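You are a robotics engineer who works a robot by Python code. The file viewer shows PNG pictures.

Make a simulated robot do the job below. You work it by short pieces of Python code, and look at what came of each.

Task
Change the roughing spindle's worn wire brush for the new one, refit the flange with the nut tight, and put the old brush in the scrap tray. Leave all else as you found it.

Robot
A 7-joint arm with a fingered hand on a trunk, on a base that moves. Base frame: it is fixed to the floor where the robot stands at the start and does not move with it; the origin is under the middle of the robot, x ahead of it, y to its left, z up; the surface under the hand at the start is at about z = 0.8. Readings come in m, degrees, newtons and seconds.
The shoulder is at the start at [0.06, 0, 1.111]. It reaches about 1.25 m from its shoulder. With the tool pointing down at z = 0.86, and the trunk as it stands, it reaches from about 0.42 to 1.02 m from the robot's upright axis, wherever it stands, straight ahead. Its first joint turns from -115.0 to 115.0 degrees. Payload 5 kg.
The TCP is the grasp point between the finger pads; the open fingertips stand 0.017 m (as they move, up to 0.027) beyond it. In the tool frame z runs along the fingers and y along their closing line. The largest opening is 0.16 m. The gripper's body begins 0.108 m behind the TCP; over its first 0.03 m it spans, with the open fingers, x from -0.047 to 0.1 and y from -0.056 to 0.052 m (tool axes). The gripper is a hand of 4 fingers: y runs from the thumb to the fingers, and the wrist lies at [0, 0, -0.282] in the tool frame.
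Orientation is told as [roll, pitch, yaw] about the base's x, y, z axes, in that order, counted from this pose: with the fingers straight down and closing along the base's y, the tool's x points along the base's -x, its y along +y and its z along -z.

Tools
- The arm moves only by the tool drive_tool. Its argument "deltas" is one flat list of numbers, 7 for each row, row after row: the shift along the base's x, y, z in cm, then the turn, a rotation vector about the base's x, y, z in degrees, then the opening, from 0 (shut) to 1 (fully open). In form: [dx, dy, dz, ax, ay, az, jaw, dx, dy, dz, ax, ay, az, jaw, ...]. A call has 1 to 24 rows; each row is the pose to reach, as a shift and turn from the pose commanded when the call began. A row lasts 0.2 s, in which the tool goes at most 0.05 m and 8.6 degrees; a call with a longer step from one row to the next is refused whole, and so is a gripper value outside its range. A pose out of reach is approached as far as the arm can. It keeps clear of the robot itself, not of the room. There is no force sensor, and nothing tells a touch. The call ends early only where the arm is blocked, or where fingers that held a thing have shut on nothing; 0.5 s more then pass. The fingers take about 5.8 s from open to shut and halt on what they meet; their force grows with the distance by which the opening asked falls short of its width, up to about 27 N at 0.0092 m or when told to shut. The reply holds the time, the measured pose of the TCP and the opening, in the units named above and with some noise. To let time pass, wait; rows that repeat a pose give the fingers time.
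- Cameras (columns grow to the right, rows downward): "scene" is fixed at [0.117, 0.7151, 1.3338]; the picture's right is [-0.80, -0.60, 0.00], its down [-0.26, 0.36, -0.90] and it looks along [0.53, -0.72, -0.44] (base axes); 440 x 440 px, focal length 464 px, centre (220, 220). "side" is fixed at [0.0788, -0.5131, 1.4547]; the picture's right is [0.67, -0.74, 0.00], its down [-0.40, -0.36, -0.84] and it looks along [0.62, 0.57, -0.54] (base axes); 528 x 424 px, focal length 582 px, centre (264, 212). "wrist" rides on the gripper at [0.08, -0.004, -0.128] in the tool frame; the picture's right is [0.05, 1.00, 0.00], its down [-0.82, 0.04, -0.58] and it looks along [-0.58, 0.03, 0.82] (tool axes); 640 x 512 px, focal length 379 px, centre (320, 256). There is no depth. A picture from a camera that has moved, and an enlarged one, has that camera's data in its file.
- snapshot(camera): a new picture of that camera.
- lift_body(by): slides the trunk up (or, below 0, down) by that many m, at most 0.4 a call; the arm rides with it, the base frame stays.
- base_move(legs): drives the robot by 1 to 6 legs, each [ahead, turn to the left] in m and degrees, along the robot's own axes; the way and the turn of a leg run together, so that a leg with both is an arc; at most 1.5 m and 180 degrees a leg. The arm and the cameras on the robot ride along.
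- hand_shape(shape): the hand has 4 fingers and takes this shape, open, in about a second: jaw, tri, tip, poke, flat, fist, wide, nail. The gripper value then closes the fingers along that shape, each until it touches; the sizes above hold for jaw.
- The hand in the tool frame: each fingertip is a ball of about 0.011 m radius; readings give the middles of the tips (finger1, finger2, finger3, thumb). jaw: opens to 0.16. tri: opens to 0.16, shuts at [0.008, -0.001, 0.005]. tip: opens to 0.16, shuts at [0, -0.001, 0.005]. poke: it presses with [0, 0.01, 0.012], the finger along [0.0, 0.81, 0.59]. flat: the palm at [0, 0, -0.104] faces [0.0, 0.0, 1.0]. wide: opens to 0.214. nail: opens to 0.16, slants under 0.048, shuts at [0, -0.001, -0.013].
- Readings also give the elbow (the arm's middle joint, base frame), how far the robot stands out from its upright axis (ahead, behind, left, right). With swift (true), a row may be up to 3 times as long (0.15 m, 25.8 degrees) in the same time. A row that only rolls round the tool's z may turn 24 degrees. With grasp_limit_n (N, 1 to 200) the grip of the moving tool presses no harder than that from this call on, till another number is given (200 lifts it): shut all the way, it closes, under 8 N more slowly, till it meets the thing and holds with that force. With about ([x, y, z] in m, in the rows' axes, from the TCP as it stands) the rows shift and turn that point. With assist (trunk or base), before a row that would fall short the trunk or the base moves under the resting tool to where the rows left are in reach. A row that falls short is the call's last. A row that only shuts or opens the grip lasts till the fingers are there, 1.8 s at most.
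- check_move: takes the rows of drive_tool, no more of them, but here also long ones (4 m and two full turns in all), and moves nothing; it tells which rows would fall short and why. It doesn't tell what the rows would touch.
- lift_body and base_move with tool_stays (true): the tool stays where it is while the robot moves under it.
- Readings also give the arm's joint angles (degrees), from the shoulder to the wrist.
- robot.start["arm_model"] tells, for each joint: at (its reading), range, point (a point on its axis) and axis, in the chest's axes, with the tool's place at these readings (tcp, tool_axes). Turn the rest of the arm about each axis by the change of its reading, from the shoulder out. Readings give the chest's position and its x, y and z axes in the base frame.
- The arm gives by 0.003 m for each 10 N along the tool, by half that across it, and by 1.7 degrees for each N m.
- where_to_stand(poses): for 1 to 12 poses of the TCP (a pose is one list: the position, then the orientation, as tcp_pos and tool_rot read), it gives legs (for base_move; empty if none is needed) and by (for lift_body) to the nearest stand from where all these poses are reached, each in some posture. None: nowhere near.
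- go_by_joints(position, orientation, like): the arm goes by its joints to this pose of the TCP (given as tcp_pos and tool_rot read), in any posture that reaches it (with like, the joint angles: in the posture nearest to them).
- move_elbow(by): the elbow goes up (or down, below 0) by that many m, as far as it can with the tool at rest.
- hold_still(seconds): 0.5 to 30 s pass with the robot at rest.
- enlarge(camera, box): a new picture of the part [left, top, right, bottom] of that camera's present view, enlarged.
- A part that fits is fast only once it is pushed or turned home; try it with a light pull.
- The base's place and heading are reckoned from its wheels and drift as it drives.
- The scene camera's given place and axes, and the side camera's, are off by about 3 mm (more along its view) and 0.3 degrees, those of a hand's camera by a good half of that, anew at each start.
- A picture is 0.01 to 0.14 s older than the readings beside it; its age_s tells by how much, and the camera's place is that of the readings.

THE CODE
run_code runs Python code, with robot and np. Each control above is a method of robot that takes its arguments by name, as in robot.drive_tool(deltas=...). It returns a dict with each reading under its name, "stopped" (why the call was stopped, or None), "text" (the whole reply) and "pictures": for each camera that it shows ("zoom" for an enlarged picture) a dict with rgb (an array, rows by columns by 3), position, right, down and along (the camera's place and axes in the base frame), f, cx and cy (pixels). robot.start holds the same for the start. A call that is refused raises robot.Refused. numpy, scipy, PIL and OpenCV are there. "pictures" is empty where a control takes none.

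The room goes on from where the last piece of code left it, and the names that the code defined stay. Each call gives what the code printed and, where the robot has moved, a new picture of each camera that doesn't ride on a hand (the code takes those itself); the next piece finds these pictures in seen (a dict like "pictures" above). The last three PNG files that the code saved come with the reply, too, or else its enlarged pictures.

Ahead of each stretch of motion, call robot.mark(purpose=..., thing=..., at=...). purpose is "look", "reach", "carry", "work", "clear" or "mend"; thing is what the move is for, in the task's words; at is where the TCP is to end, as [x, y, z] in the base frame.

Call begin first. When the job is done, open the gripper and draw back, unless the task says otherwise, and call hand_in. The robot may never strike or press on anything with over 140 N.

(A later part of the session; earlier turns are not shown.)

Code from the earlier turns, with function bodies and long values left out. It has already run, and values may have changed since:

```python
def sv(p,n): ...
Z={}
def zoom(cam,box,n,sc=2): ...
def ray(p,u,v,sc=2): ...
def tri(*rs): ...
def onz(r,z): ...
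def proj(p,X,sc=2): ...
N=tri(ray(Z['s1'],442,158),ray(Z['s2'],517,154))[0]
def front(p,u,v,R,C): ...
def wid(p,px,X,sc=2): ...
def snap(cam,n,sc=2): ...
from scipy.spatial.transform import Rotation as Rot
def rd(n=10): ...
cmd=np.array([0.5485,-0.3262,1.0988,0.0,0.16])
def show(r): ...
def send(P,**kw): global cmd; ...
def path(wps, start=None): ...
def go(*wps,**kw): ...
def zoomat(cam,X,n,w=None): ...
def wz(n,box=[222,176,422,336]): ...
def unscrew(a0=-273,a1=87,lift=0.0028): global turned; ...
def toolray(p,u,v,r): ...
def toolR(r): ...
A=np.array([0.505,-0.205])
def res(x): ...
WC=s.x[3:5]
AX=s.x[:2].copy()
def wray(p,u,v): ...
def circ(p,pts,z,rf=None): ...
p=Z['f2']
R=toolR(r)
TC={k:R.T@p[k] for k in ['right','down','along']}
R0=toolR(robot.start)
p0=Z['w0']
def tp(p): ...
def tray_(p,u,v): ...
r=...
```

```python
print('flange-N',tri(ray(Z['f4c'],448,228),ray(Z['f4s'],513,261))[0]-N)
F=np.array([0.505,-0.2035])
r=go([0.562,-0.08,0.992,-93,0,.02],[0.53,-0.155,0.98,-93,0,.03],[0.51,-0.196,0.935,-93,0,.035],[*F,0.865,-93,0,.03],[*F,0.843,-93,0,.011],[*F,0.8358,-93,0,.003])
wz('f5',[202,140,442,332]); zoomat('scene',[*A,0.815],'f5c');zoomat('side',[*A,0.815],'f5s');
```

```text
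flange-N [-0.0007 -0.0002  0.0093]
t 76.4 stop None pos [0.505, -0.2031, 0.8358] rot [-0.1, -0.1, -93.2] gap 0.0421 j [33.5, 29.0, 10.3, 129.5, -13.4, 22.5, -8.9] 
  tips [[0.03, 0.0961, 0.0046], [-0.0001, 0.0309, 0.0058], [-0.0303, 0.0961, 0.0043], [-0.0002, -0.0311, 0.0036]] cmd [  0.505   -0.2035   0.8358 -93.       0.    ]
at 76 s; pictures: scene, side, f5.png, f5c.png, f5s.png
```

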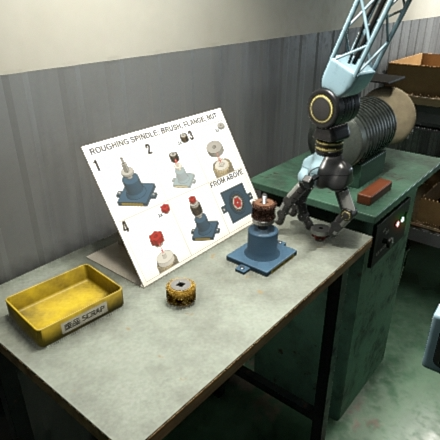

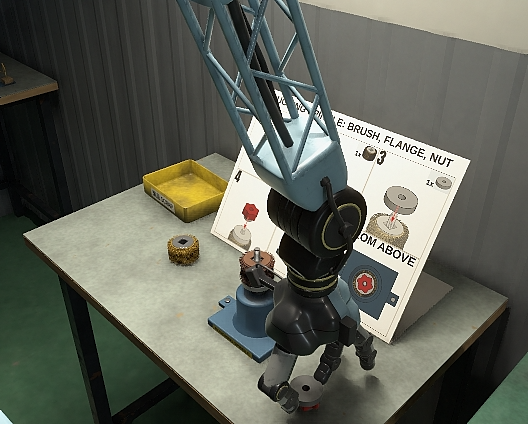

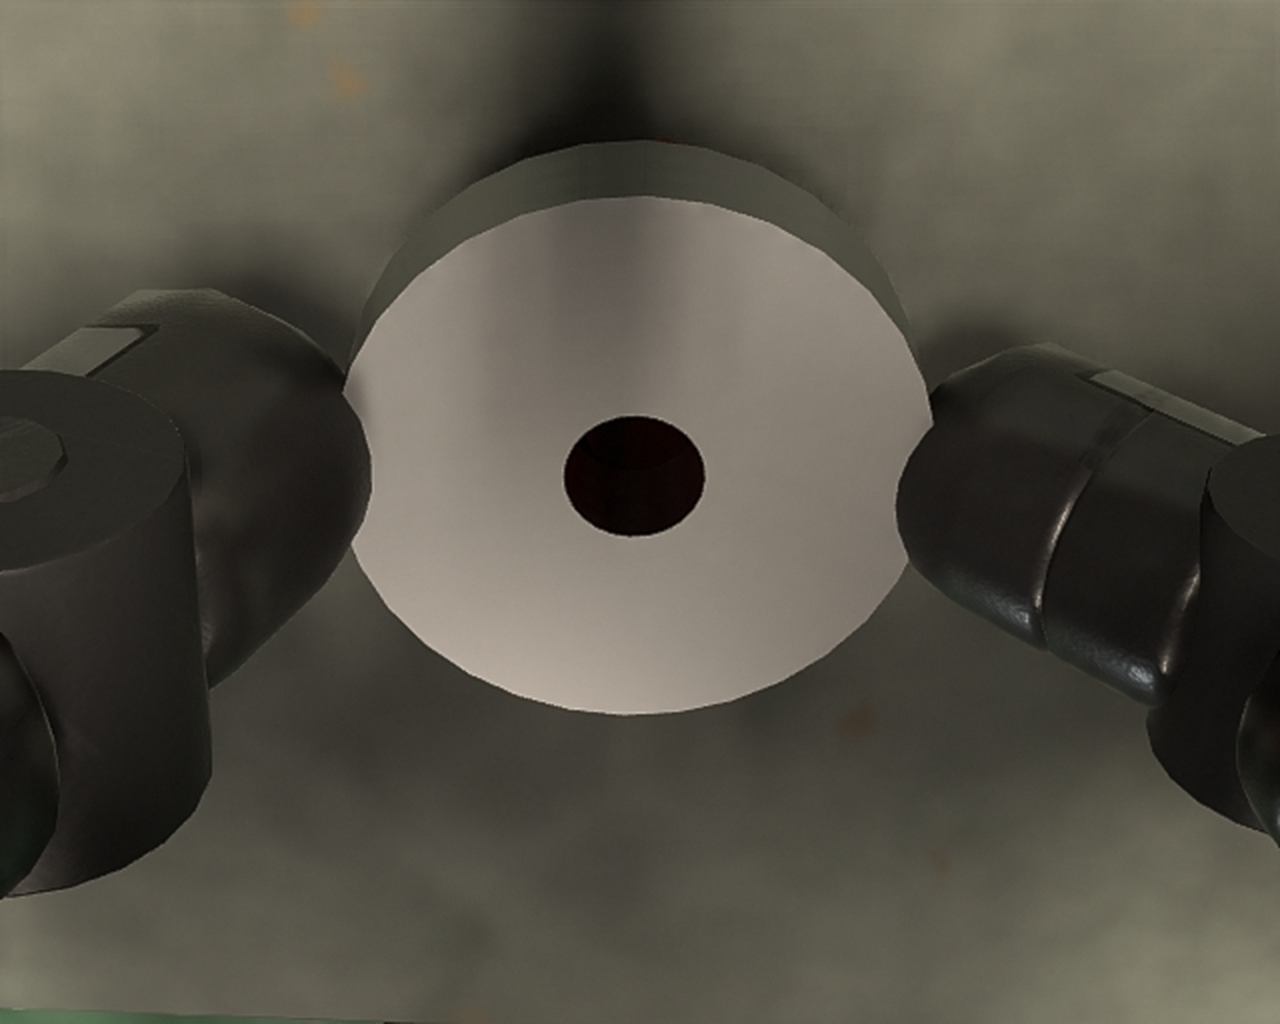

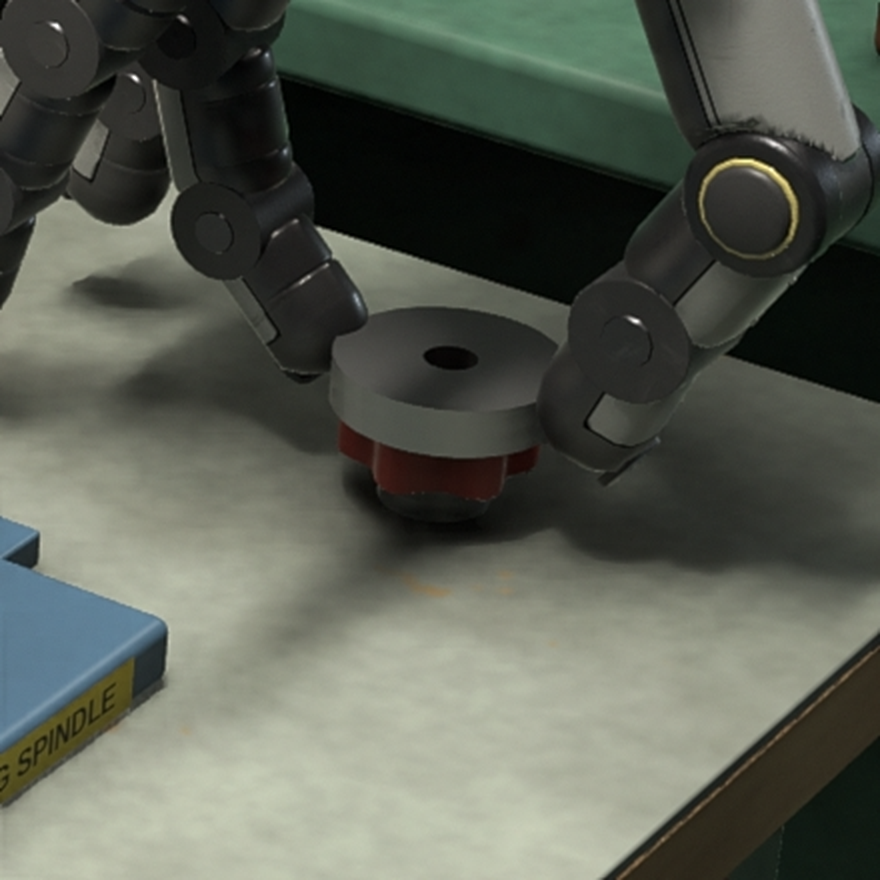

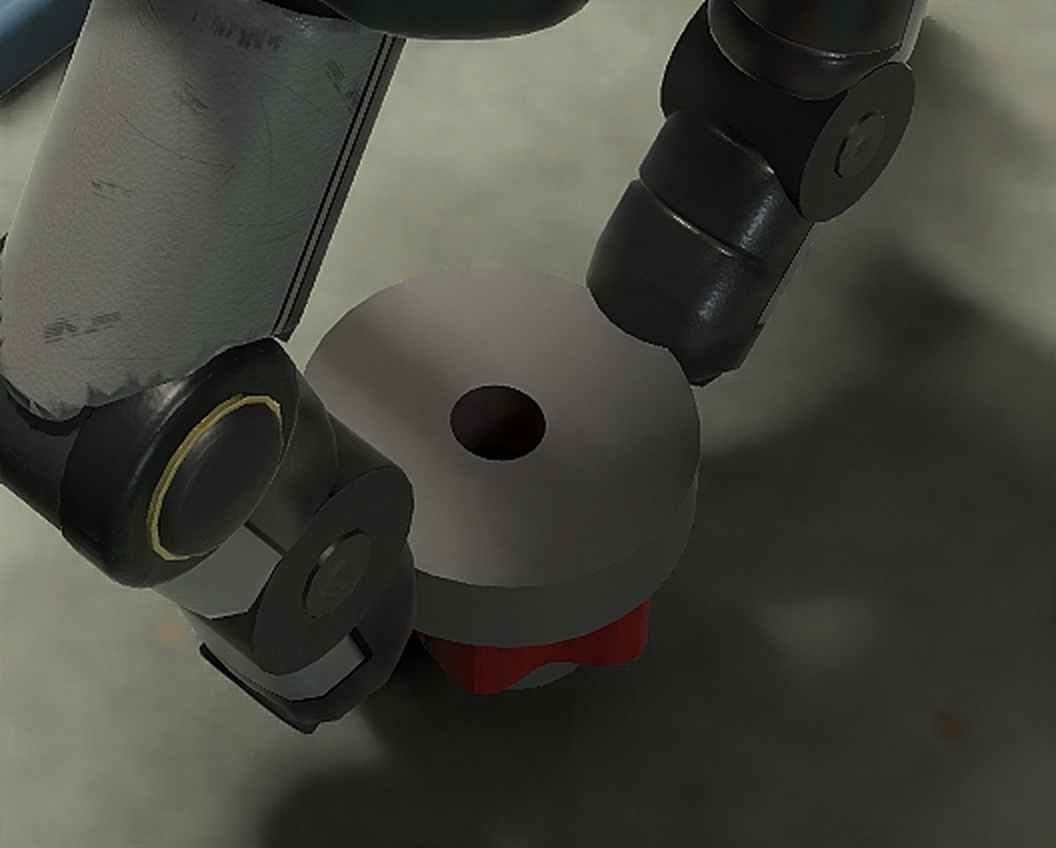

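```python
robot.mark(purpose='clear',thing='flange',at=[*F,0.875])
r=go([*F,0.8358,-93,0.058],[*F,0.875,-93,0.068,.02])
robot.mark(purpose='reach',thing='worn wire brush',at=[0.5725,-0.0517,0.930])
r=robot.hand_shape(shape='jaw'); cmd[4]=0.16; show(r)
P=path([[0.512,-0.195,0.945,-93,0.14,.03],[0.535,-0.14,0.988,-93,0.12,.03],[0.565,-0.07,0.993,-93,0.10,.03],[0.5725,-0.0517,0.975,-93,0.09,.015],[0.5725,-0.0517,0.930,-93,0.074,.012]])
r=send(P)
zoom('scene',[228,175,301,248],'b1c');zoom('side',[214,228,302,299],'b1s');snap('wrist','b1');
```

```text
t 78.5 stop None pos [0.5059, -0.2035, 0.8759] rot [-0.1, -0.1, -93.2] gap 0.0674 j [35.1, 24.5, 12.3, 129.3, -11.4, 27.1, -10.6] 
  tips [[0.0297, 0.12, -0.0116], [-0.0002, 0.0444, 0.0068], [-0.0303, 0.1247, -0.0153], [-0.0002, -0.0463, 0.0039]] cmd [  0.505   -0.2035   0.875  -93.       0.068 ]
t 79.4 stop None pos [0.5057, -0.2035, 0.8757] rot [-0.1, -0.1, -93.2] gap 0.1602 j [35.1, 24.5, 12.3, 129.2, -11.4, 27.2, -10.6] 
  tips [[0.0302, 0.0918, 0.0054], [0.0003, 0.0908, 0.0067], [-0.0305, 0.0927, 0.0061], [-0.0005, -0.0899, 0.005]] cmd [  0.505   -0.2035   0.875  -93.       0.16  ]
t 82.9 stop None pos [0.5733, -0.0512, 0.9288] rot [-0.1, -0.1, -93.2] gap 0.0746 j [21.6, 21.5, 18.4, 124.5, -11.6, 35.6, 8.2] 
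  tips [[0.0299, 0.0472, 0.0058], [0.0005, 0.0466, 0.0061], [-0.0292, 0.0468, 0.0058], [0.0005, -0.0512, 0.0046]] cmd [  0.5725  -0.0517   0.93   -93.       0.074 ]
at 83 s; pictures: scene, side, b1c.png, b1s.png, b1.png
```

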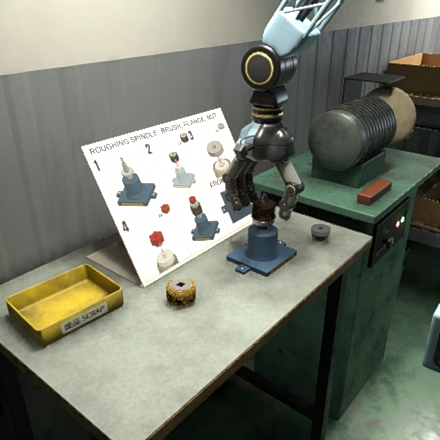

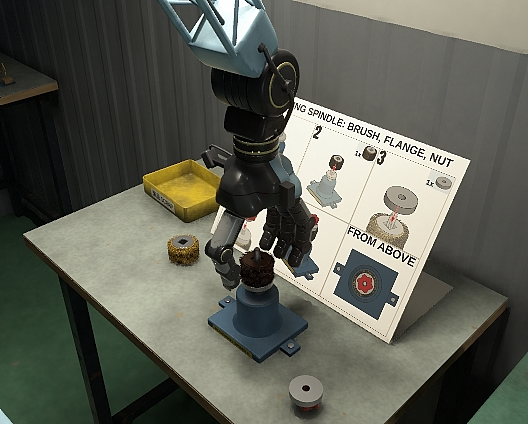

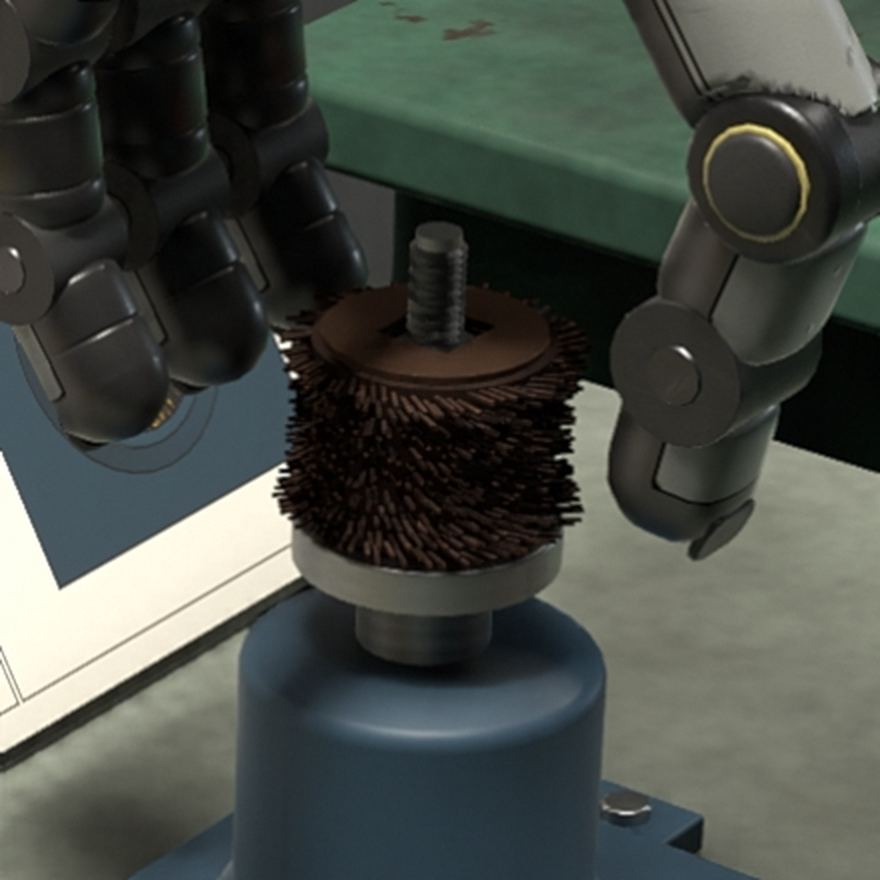

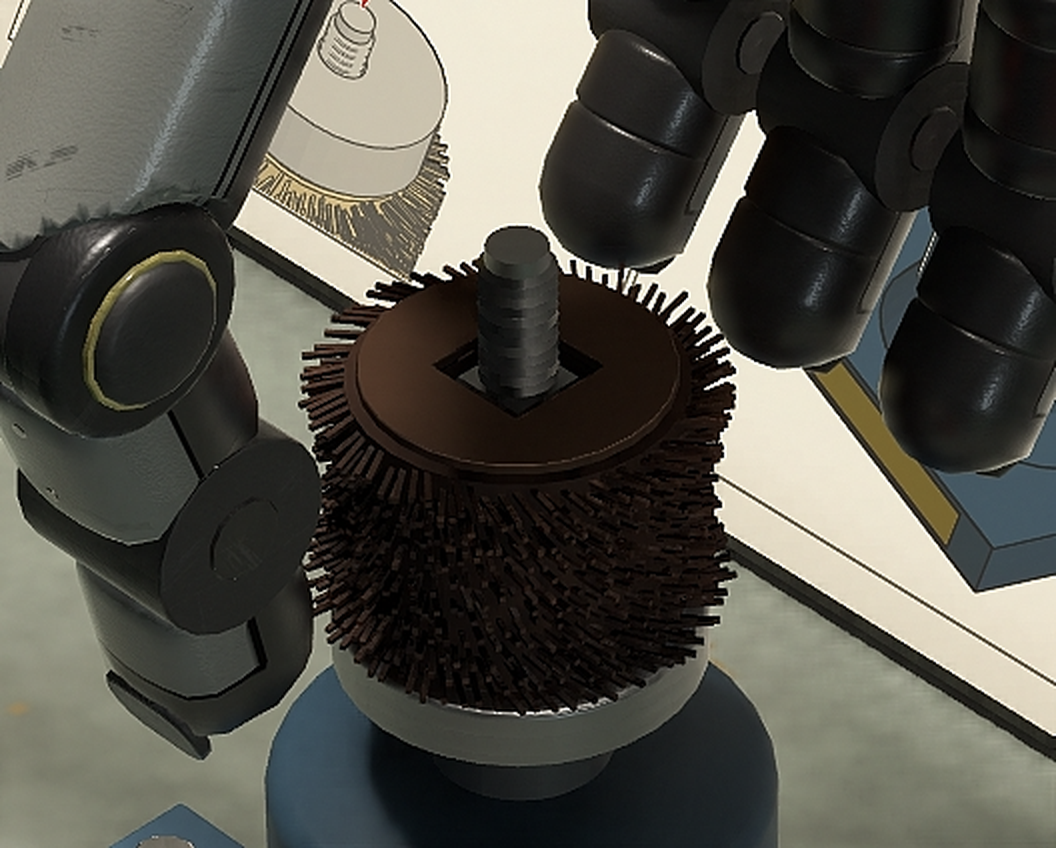

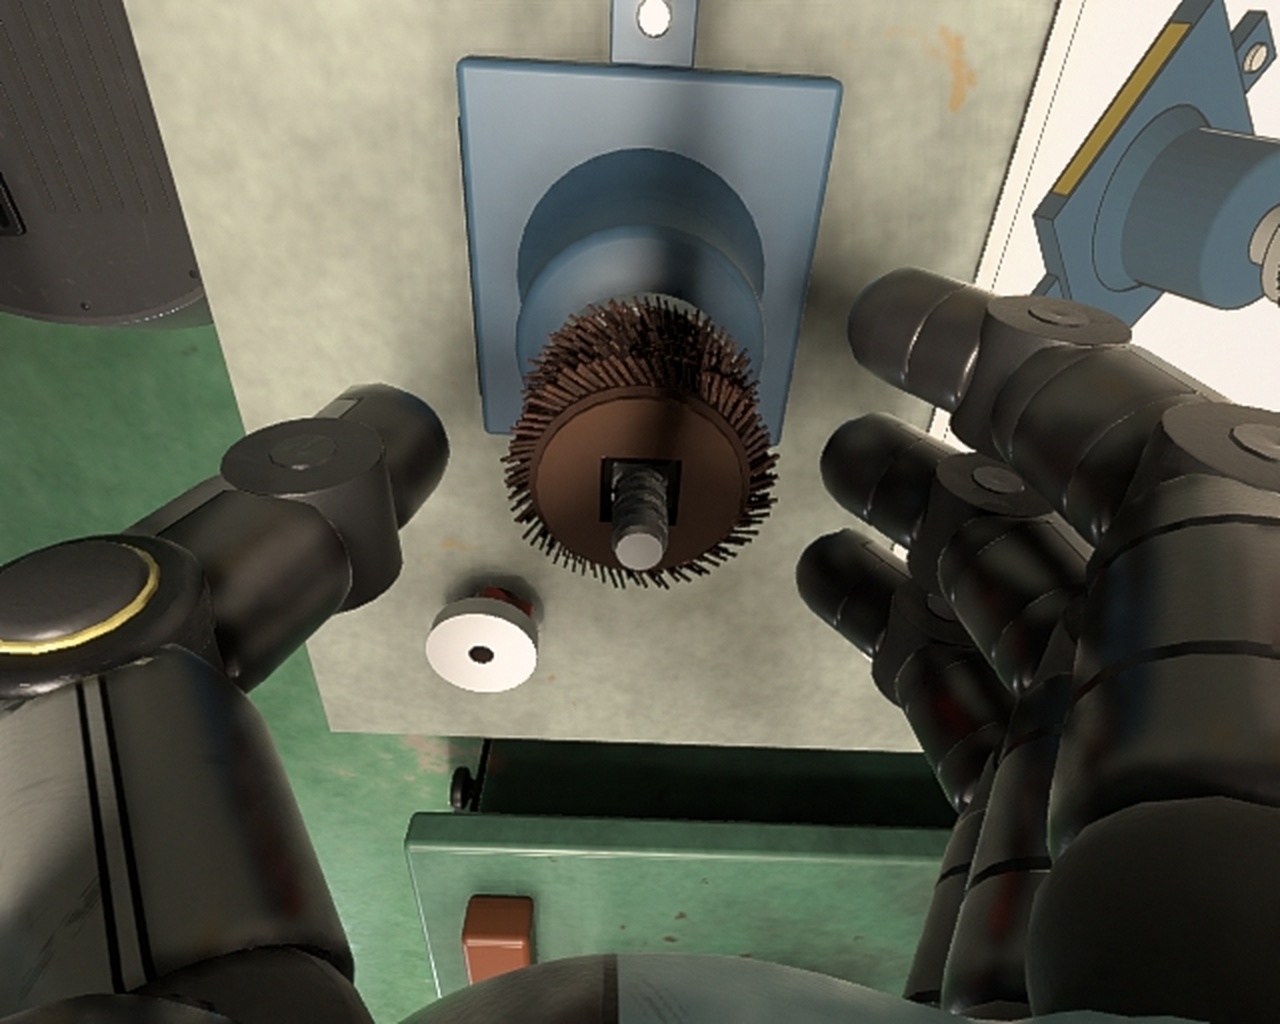

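```python
wz('b1z',[240,180,400,308])
r=go([0.5725,-0.0517,0.930,-93,0.0],grasp_limit_n=20)
robot.mark(purpose='carry',thing='worn wire brush',at=[0.755,0.326,0.834])
if 0.04<r['finger_gap']<0.06 or True:
    r=go([0.5725,-0.0517,0.940,-93,0.0,.005])
zoom('scene',[228,175,301,248],'b2c');zoom('side',[214,228,302,299],'b2s');snap('wrist','b2');
```

```text
t 85.4 stop None pos [0.5731, -0.0512, 0.9285] rot [-0.1, -0.1, -93.2] gap 0.0418 j [21.6, 21.5, 18.4, 124.6, -11.7, 35.5, 8.3] 
  tips [[0.0299, 0.0208, 0.0062], [-0.0002, 0.0377, 0.0058], [-0.0305, 0.0212, 0.0058], [0.0008, -0.0385, 0.0041]] cmd [  0.5725  -0.0517   0.93   -93.       0.    ]
t 86.1 stop None pos [0.5721, -0.0527, 0.9387] rot [-0.1, -0.1, -93.2] gap 0.0411 j [21.9, 20.6, 18.7, 124.2, -11.1, 36.6, 7.7] 
  tips [[0.0299, 0.0208, 0.0062], [-0.0002, 0.0377, 0.0058], [-0.0297, 0.021, 0.0075], [0.0008, -0.0385, 0.0041]] cmd [  0.5725  -0.0517   0.94   -93.       0.    ]
at 86 s; pictures: scene, side, b2c.png, b2s.png, b2.png
```

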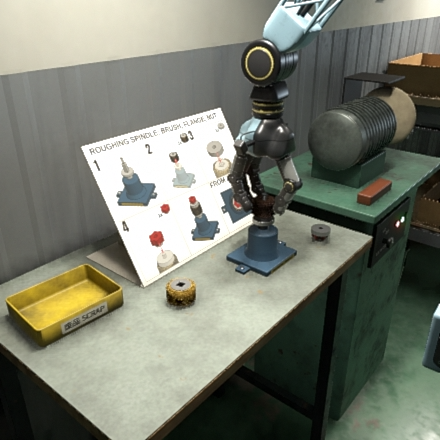

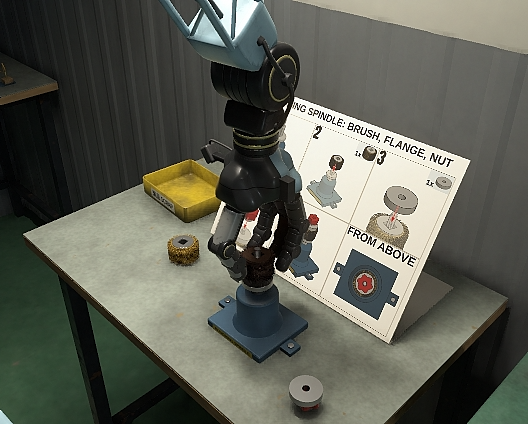

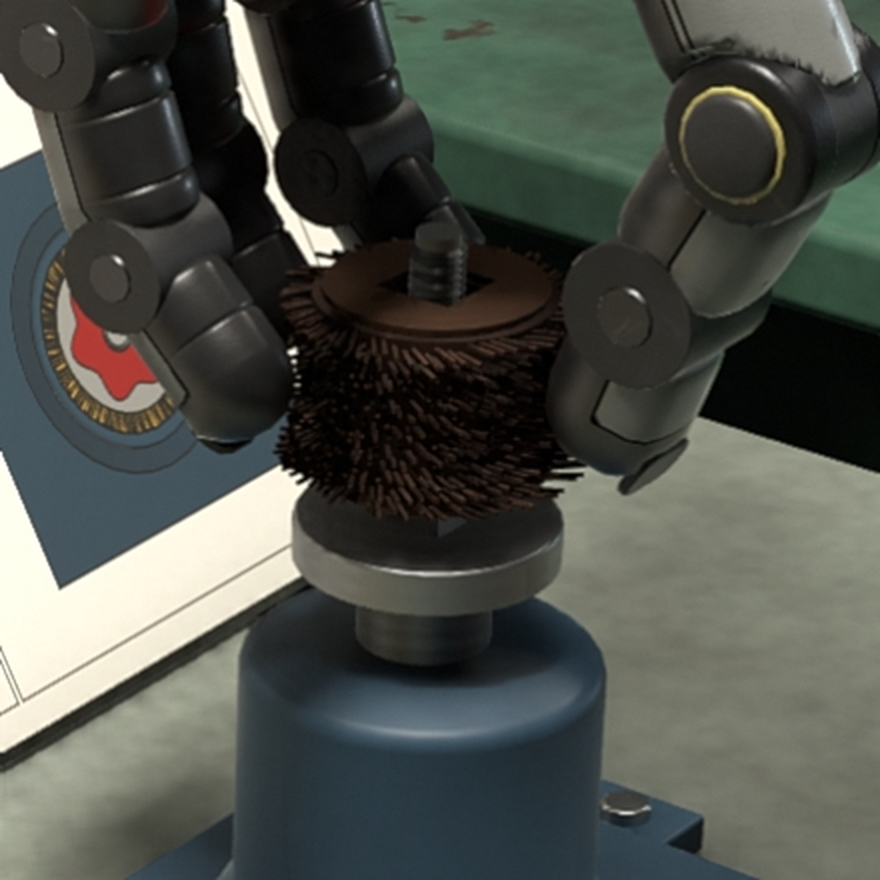

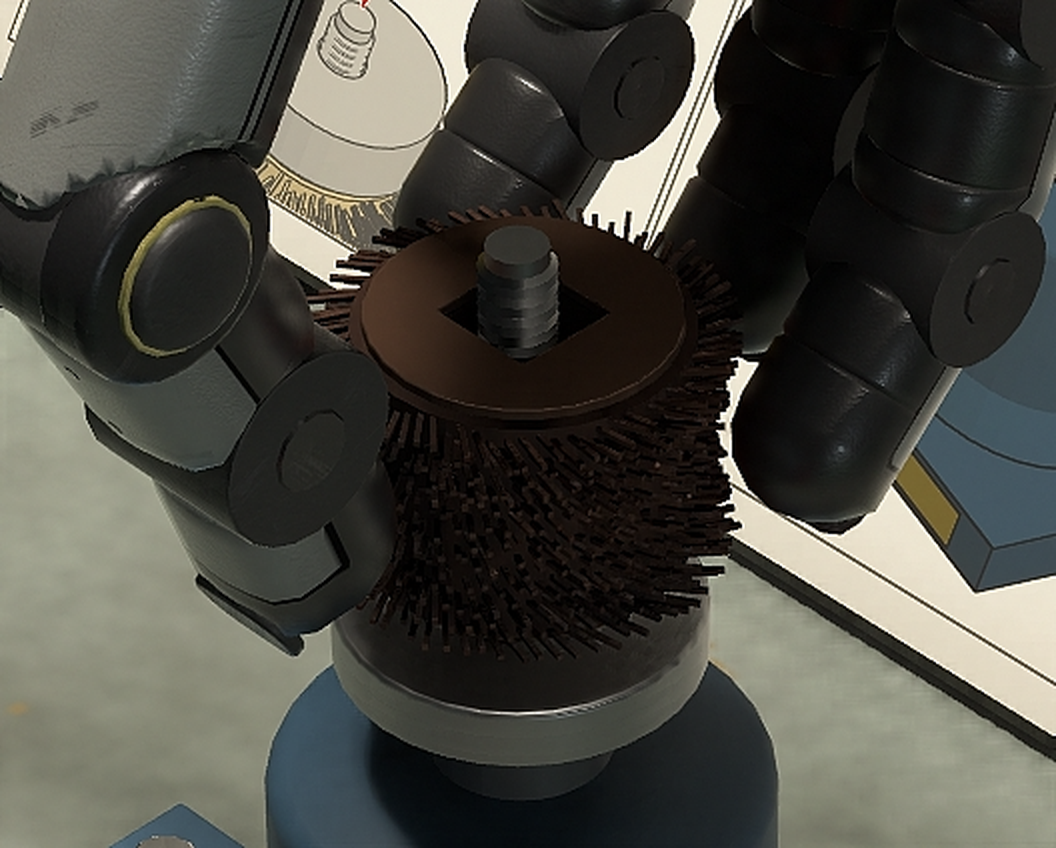

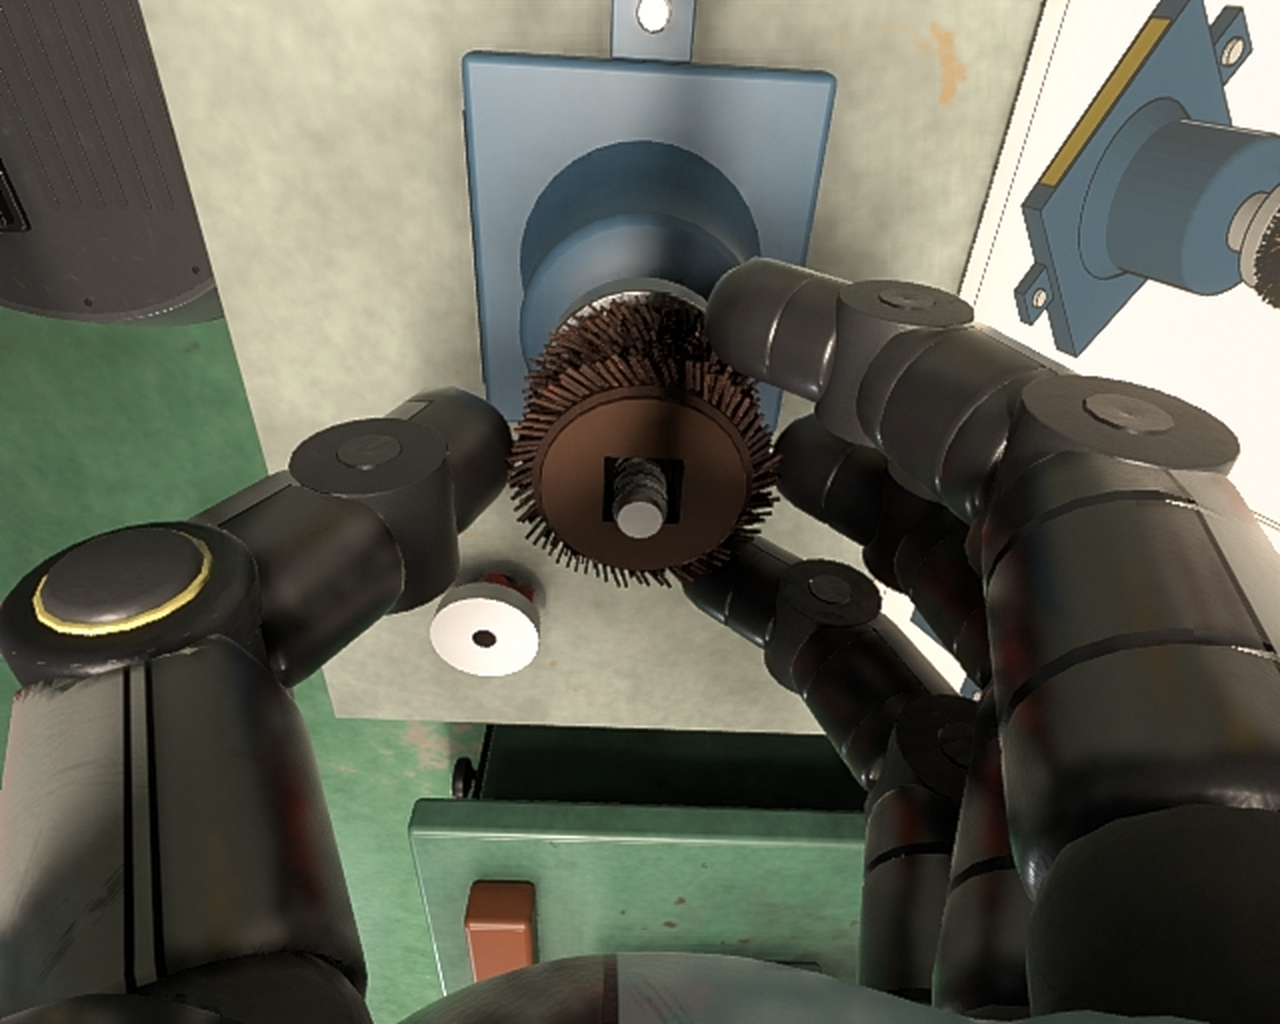

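```python
T=np.array([0.756,0.328])
P=path([[0.5725,-0.0517,0.997,-93,0.0,.0115],[0.578,-0.025,1.003,-87,0,.03],[0.592,0.06,1.0,-68,0,.035],[0.64,0.22,0.98,-30,0,.04],[0.72,0.312,0.94,-7,0,.04],[0.752,0.327,0.905,-7,0,.03],[*T,0.875,-7,0,.03]])
print(len(P)); r=send(P)
zoom('scene',[228,175,301,248],'q1c');zoom('side',[214,228,302,299],'q1s');snap('wrist','b3');
```

```text
22
t 91.0 stop None pos [0.7565, 0.3286, 0.8738] rot [0.2, 0.2, -7.1] gap 0.041 j [-3.5, 51.7, 34.8, 84.2, -33.0, 54.4, -35.5] 
  tips [[0.0299, 0.0208, 0.0062], [-0.0002, 0.0377, 0.0058], [-0.0297, 0.021, 0.0075], [0.0008, -0.0385, 0.0041]] cmd [ 0.756  0.328  0.875 -7.     0.   ]
at 91 s; pictures: scene, side, q1c.png, q1s.png, b3.png
```

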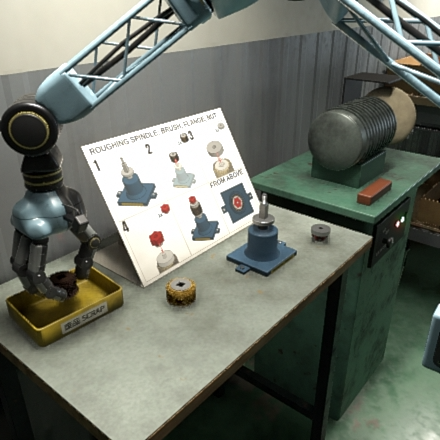

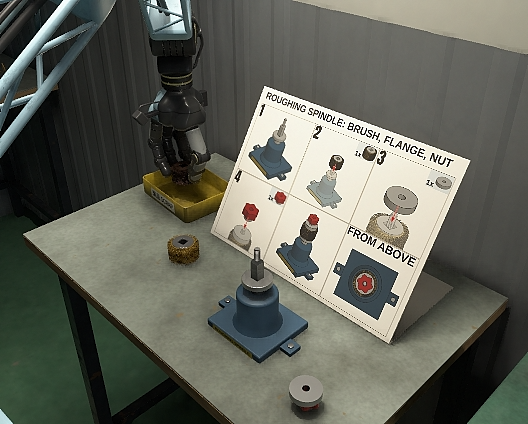

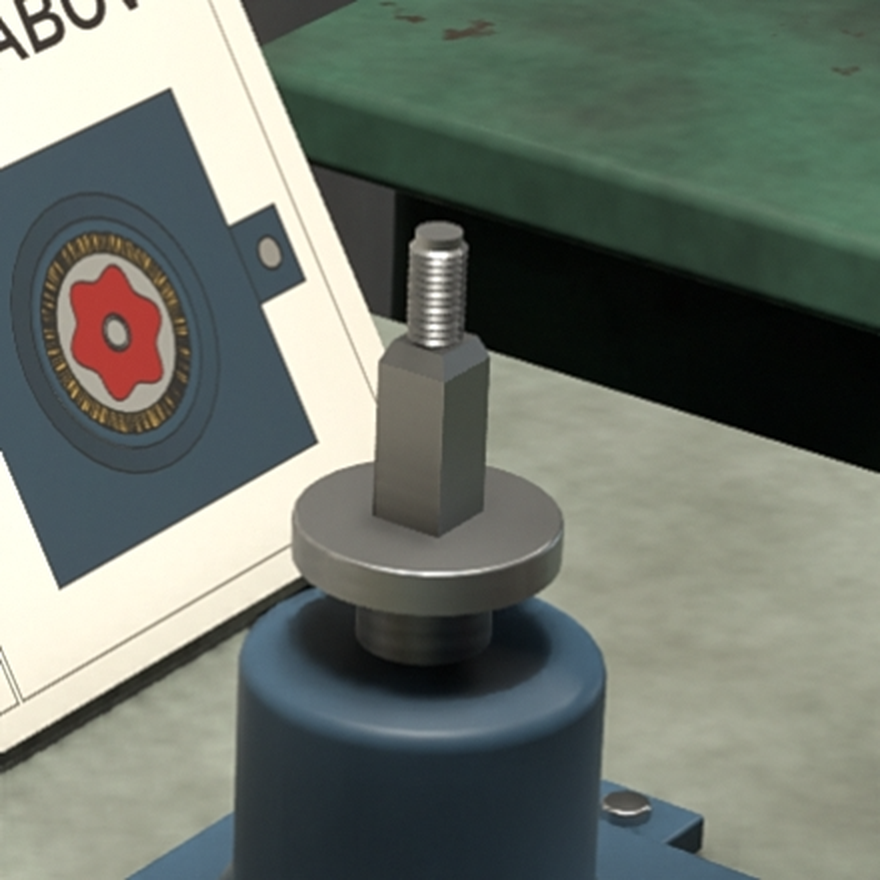

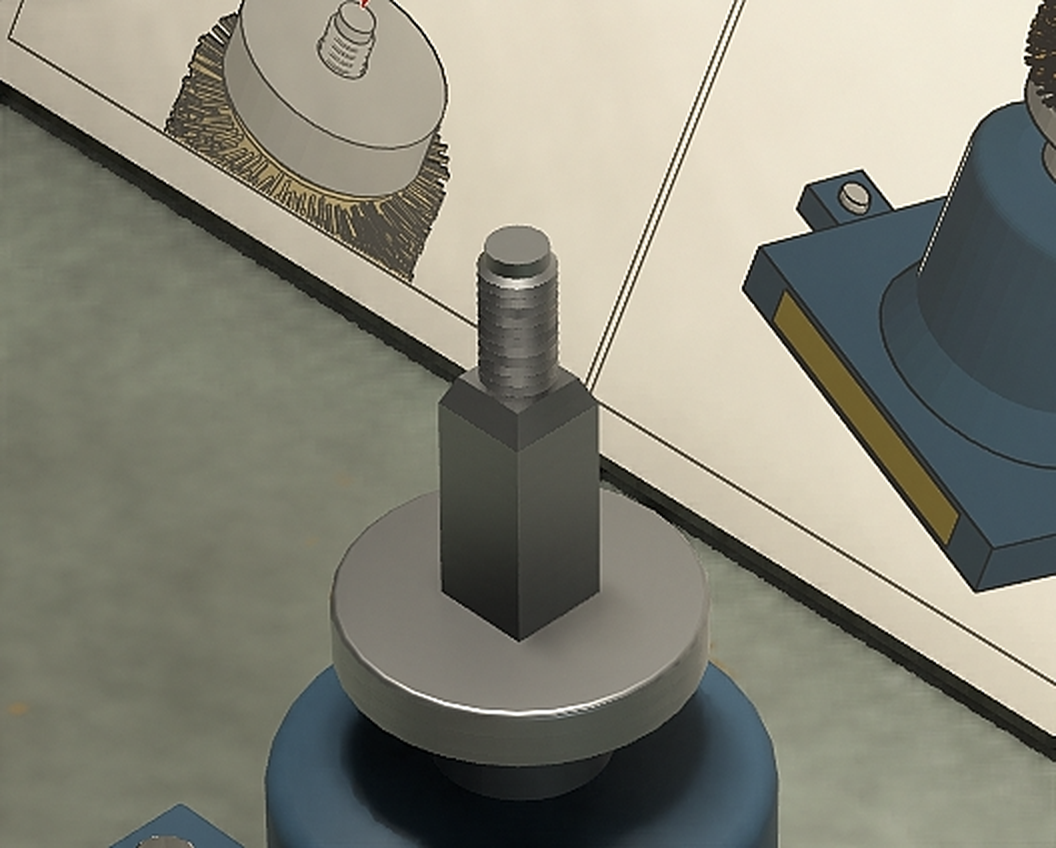

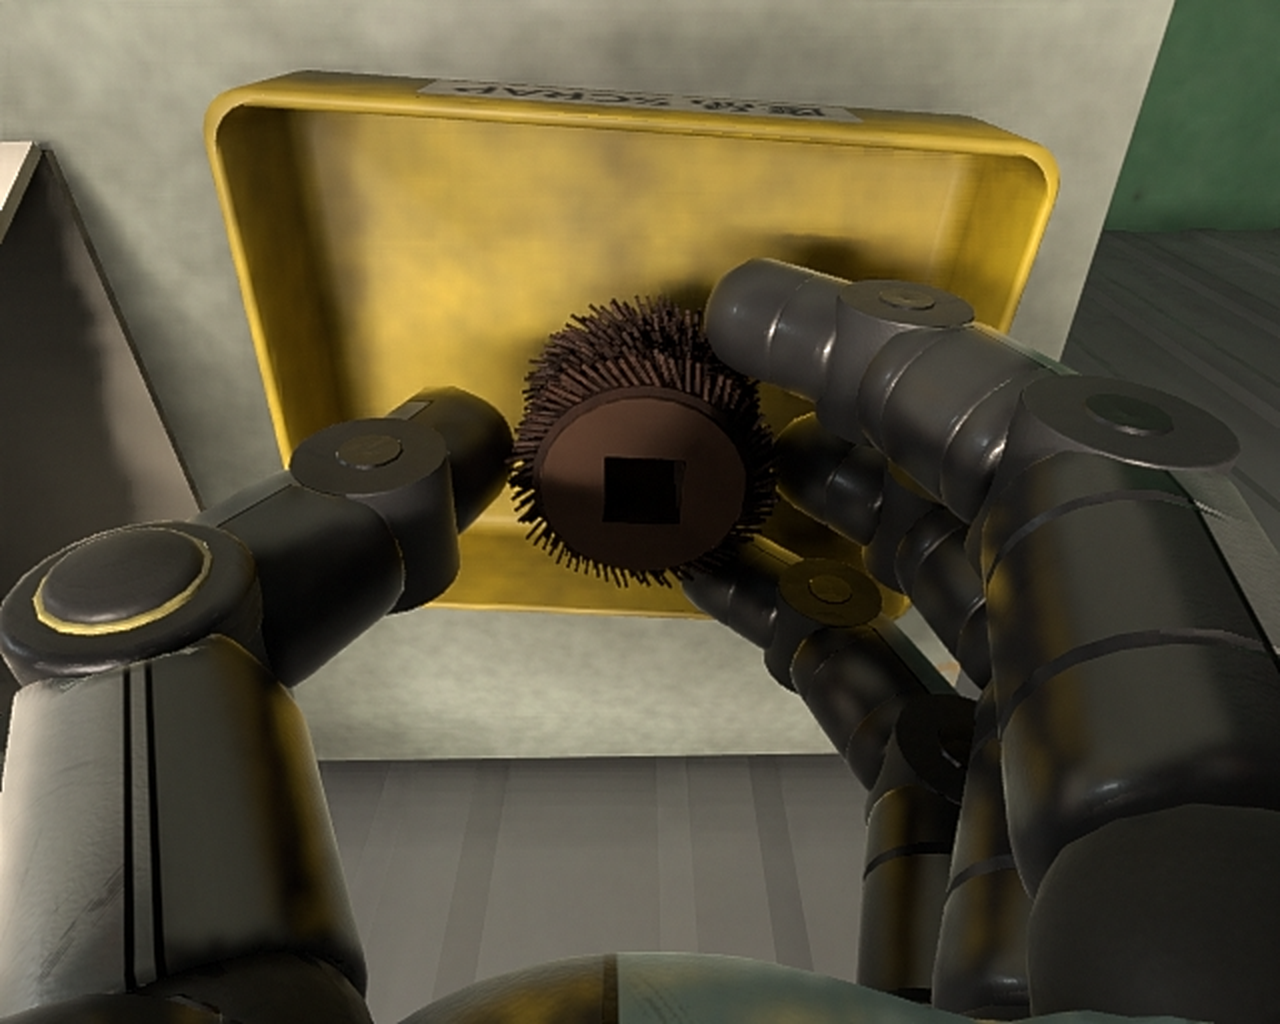

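```python
for c in [(210,95),(1060,150),(905,618),(440,607)]: print(onz(wray(Z['b3'],*c),0.843))
def sq(P,closed=True):
    P=np.array(P); D=(np.roll(P,-1,0)-P) if closed else np.diff(P,axis=0)
    return np.linalg.norm(D,axis=1),(np.degrees(np.arctan2(D[:,1],D[:,0]))+45)%90-45
print(sq([onz(ray(Z['q1s'],*c),0.904) for c in [(441,591),(520,642),(600,591)]],False))
print(sq([onz(ray(Z['q1c'],*c),0.902) for c in [(372,515),(438,535),(484,510)]],False))
print('stud top',tri(ray(Z['q1c'],439,231),ray(Z['q1s'],517,245))[0]-N)
r=go([*T,0.842,-7,0,.012],[*T,0.832,-7,0,.0035])
zoom('scene',[20,245,120,345],'b4c');
```

```text
[0.6878 0.2528 0.843 ]
[0.7089 0.4127 0.843 ]
[0.8313 0.3987 0.843 ]
[0.8168 0.2668 0.843 ]
(array([0.0141, 0.014 ]), array([-2.5045, -2.443 ]))
(array([0.0135, 0.0134]), array([ 0.4421, -5.3783]))
stud top [-0.0001  0.0001 -0.0134]
t 92.5 stop None pos [0.7559, 0.328, 0.8324] rot [0.2, 0.1, -7.1] gap 0.0409 j [-3.9, 54.6, 34.0, 84.7, -35.2, 51.5, -34.0] 
  tips [[0.0299, 0.0208, 0.0062], [0.0005, 0.0365, 0.0063], [-0.0297, 0.021, 0.0075], [0.0008, -0.0385, 0.0041]] cmd [ 0.756  0.328  0.832 -7.     0.   ]
at 92 s; pictures: scene, side, b4c.png
```

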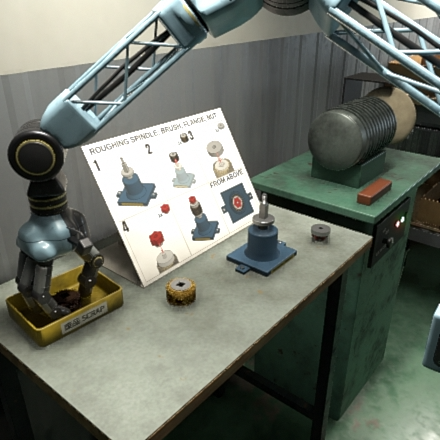

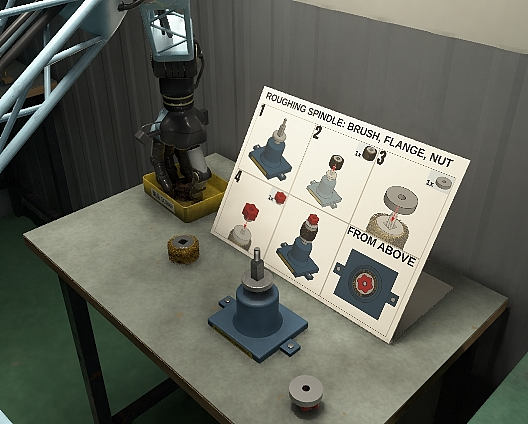

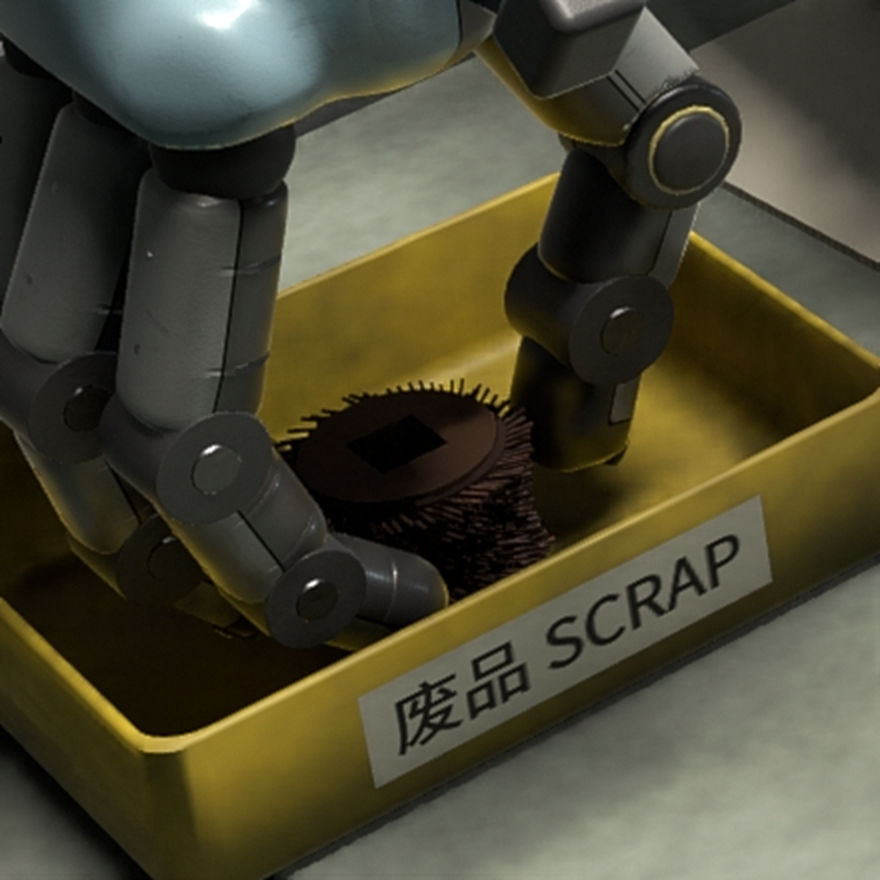

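```python
robot.mark(purpose='clear',thing='worn wire brush',at=[*T,0.885])
r=go([*T,0.832,-7,0.070],[*T,0.885,-7,0.076,.02])
NB=np.array([0.6145,0.172])
robot.mark(purpose='reach',thing='new wire brush',at=[*NB,0.830])
r=go([0.735,0.322,0.90,-14,0.078,.03],[0.655,0.27,0.90,-45,0.078,.03],[0.617,0.185,0.888,-79,0.078,.03],[*NB,0.868,-83,0.078,.015])
wz('b5',[222,110,422,270]); zoom('scene',[0,245,130,375],'b5c');
```

```text
t 94.8 stop None pos [0.7566, 0.3278, 0.8842] rot [0.4, 0.0, -7.0] gap 0.0756 j [-3.0, 51.1, 35.5, 84.2, -33.0, 55.2, -35.5] 
  tips [[0.0304, 0.0478, 0.0058], [-0.0006, 0.0495, 0.0062], [-0.0298, 0.0472, 0.0055], [-0.0003, -0.0501, 0.0046]] cmd [ 0.756  0.328  0.885 -7.     0.076]
t 97.7 stop None pos [0.6143, 0.1726, 0.8668] rot [0.0, 0.1, -83.0] gap 0.0768 j [-2.8, 32.6, 17.6, 116.3, -17.0, 33.4, 25.0] 
  tips [[0.0299, 0.0485, 0.0062], [-0.0001, 0.0496, 0.0063], [-0.0306, 0.0491, 0.0058], [-0.0001, -0.0516, 0.0036]] cmd [  0.6145   0.172    0.868  -83.       0.078 ]
at 98 s; pictures: scene, side, b5.png, b5c.png
```

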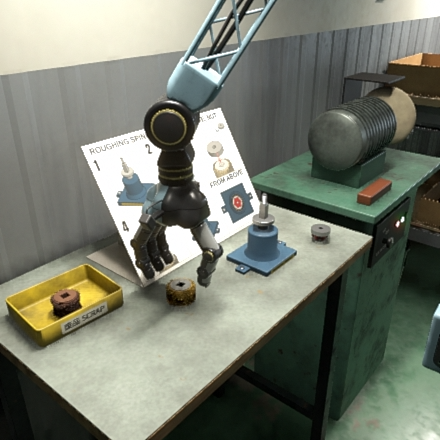

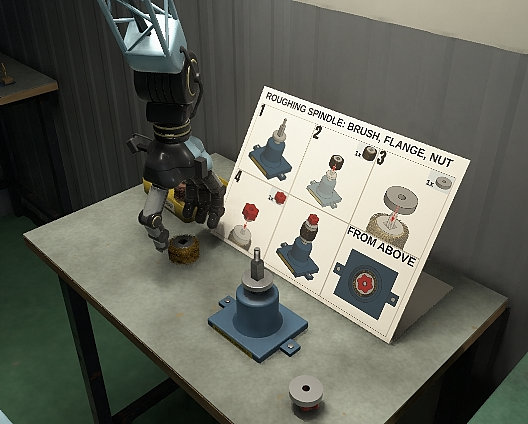

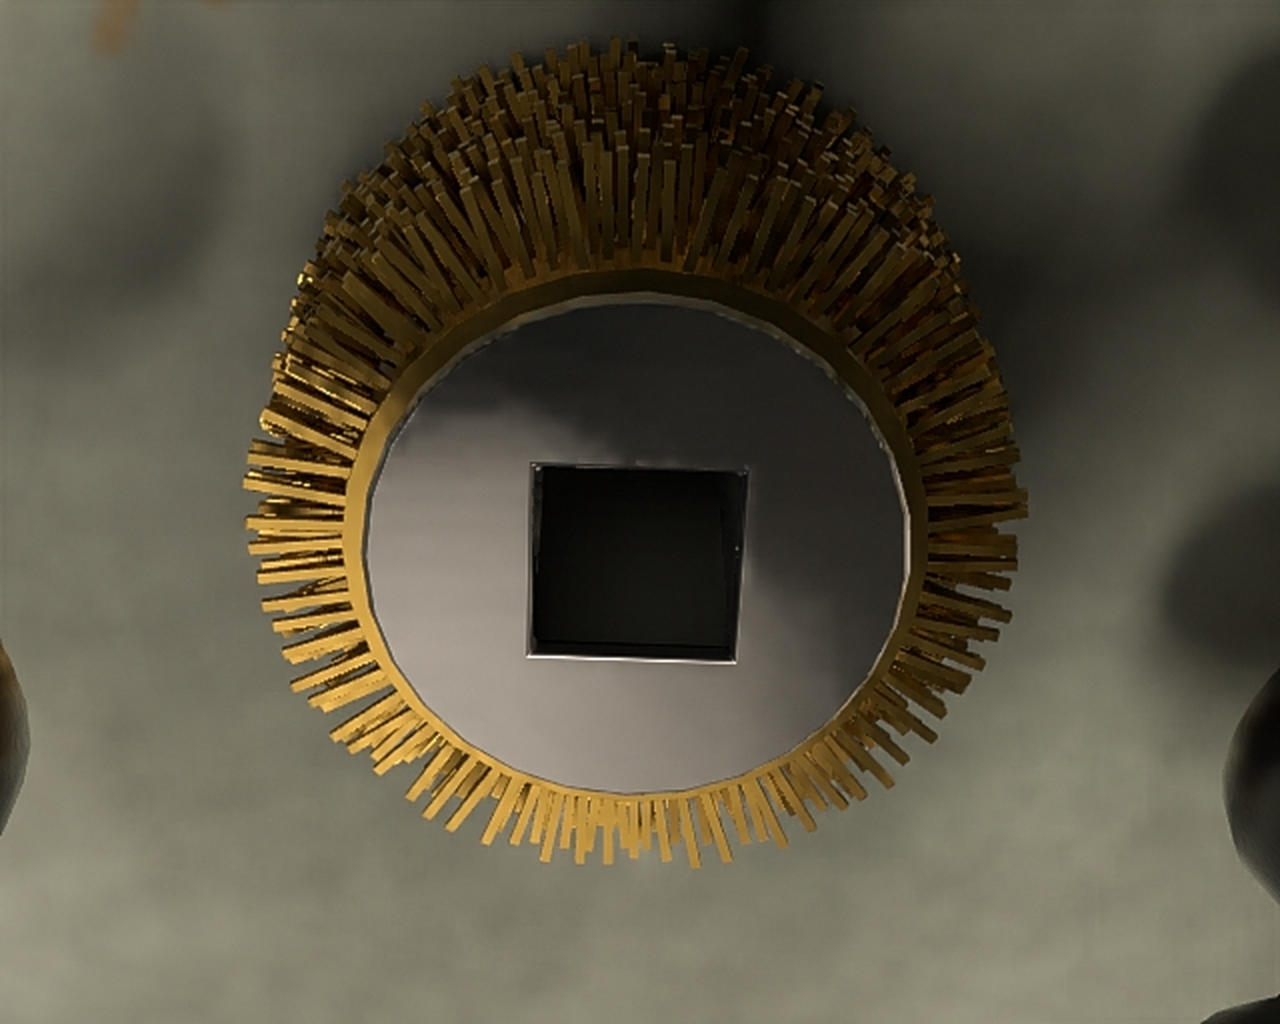

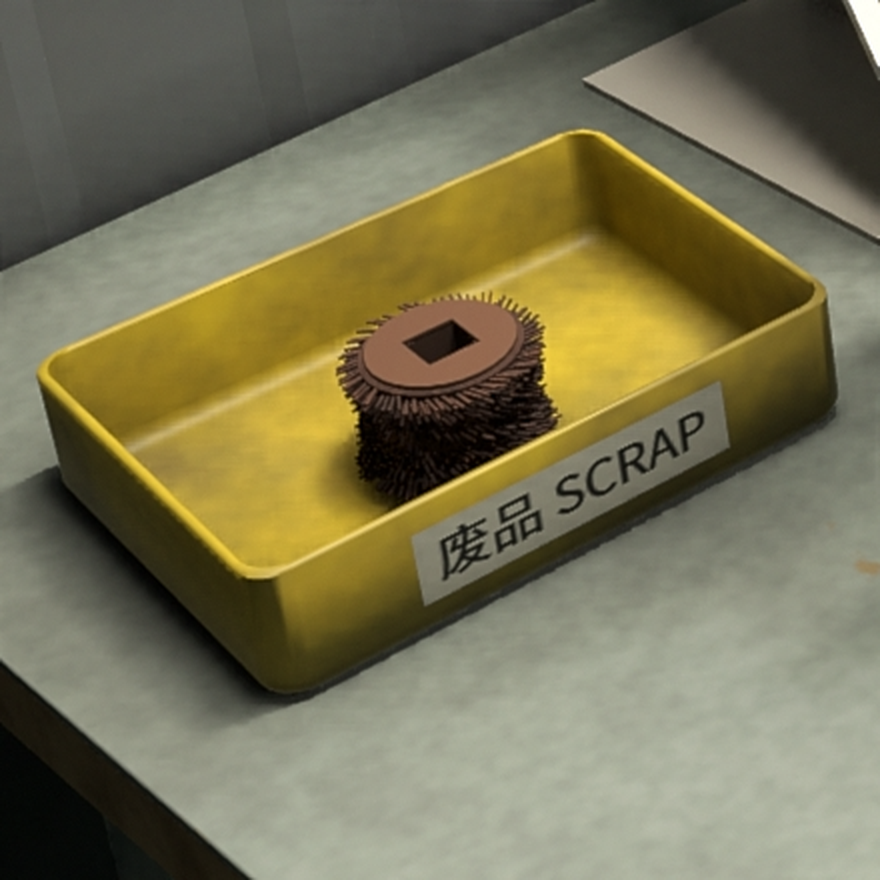

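```python
cs=[(531,463),(748,469),(736,663),(527,656)]
P=np.array([onz(wray(Z['b5'],*c),0.839) for c in cs]); print(P.mean(0),sq(P))
Pt=np.array([onz(tray_(Z['b5'],*c),0.0283) for c in cs]); print(Pt.mean(0),sq(Pt))
d=Rot.from_euler('z',-83,degrees=True).as_matrix()@np.diag([-1,1,-1])@(Pt.mean(0)-[0,-0.0006,0.0283]); print(d)
assert np.linalg.norm(d)<0.005
NB=NB+d[:2]
r=go([*NB,0.831,-83,0.074,.0125],[*NB,0.831,-83,0.0],grasp_limit_n=20)
wz('b6',[240,180,400,308]); zoom('scene',[145,255,218,328],'b6c');zoom('side',[140,215,228,286],'b6s');
```

```text
[0.6136 0.1735 0.839 ] (array([0.0151, 0.0154, 0.0153, 0.0152]), array([8.2526, 8.3472, 7.7764, 7.5792]))
[ 0.0011 -0.0001  0.0283] (array([0.0151, 0.0154, 0.0153, 0.0153]), array([-1.333 , -1.4373, -0.8567, -0.6515]))
[0.0004 0.0012 0.    ]
t 101.3 stop None pos [0.6137, 0.1746, 0.8295] rot [0.0, 0.1, -82.9] gap 0.043 j [-4.7, 36.0, 15.6, 116.4, -18.5, 29.8, 26.5] 
  tips [[0.0305, 0.0192, 0.0052], [0.0, 0.037, 0.0053], [-0.0305, 0.0219, 0.0059], [0.0004, -0.0386, 0.0046]] cmd [  0.6149   0.1732   0.831  -83.       0.    ]
at 101 s; pictures: scene, side, b6.png, b6c.png, b6s.png
```

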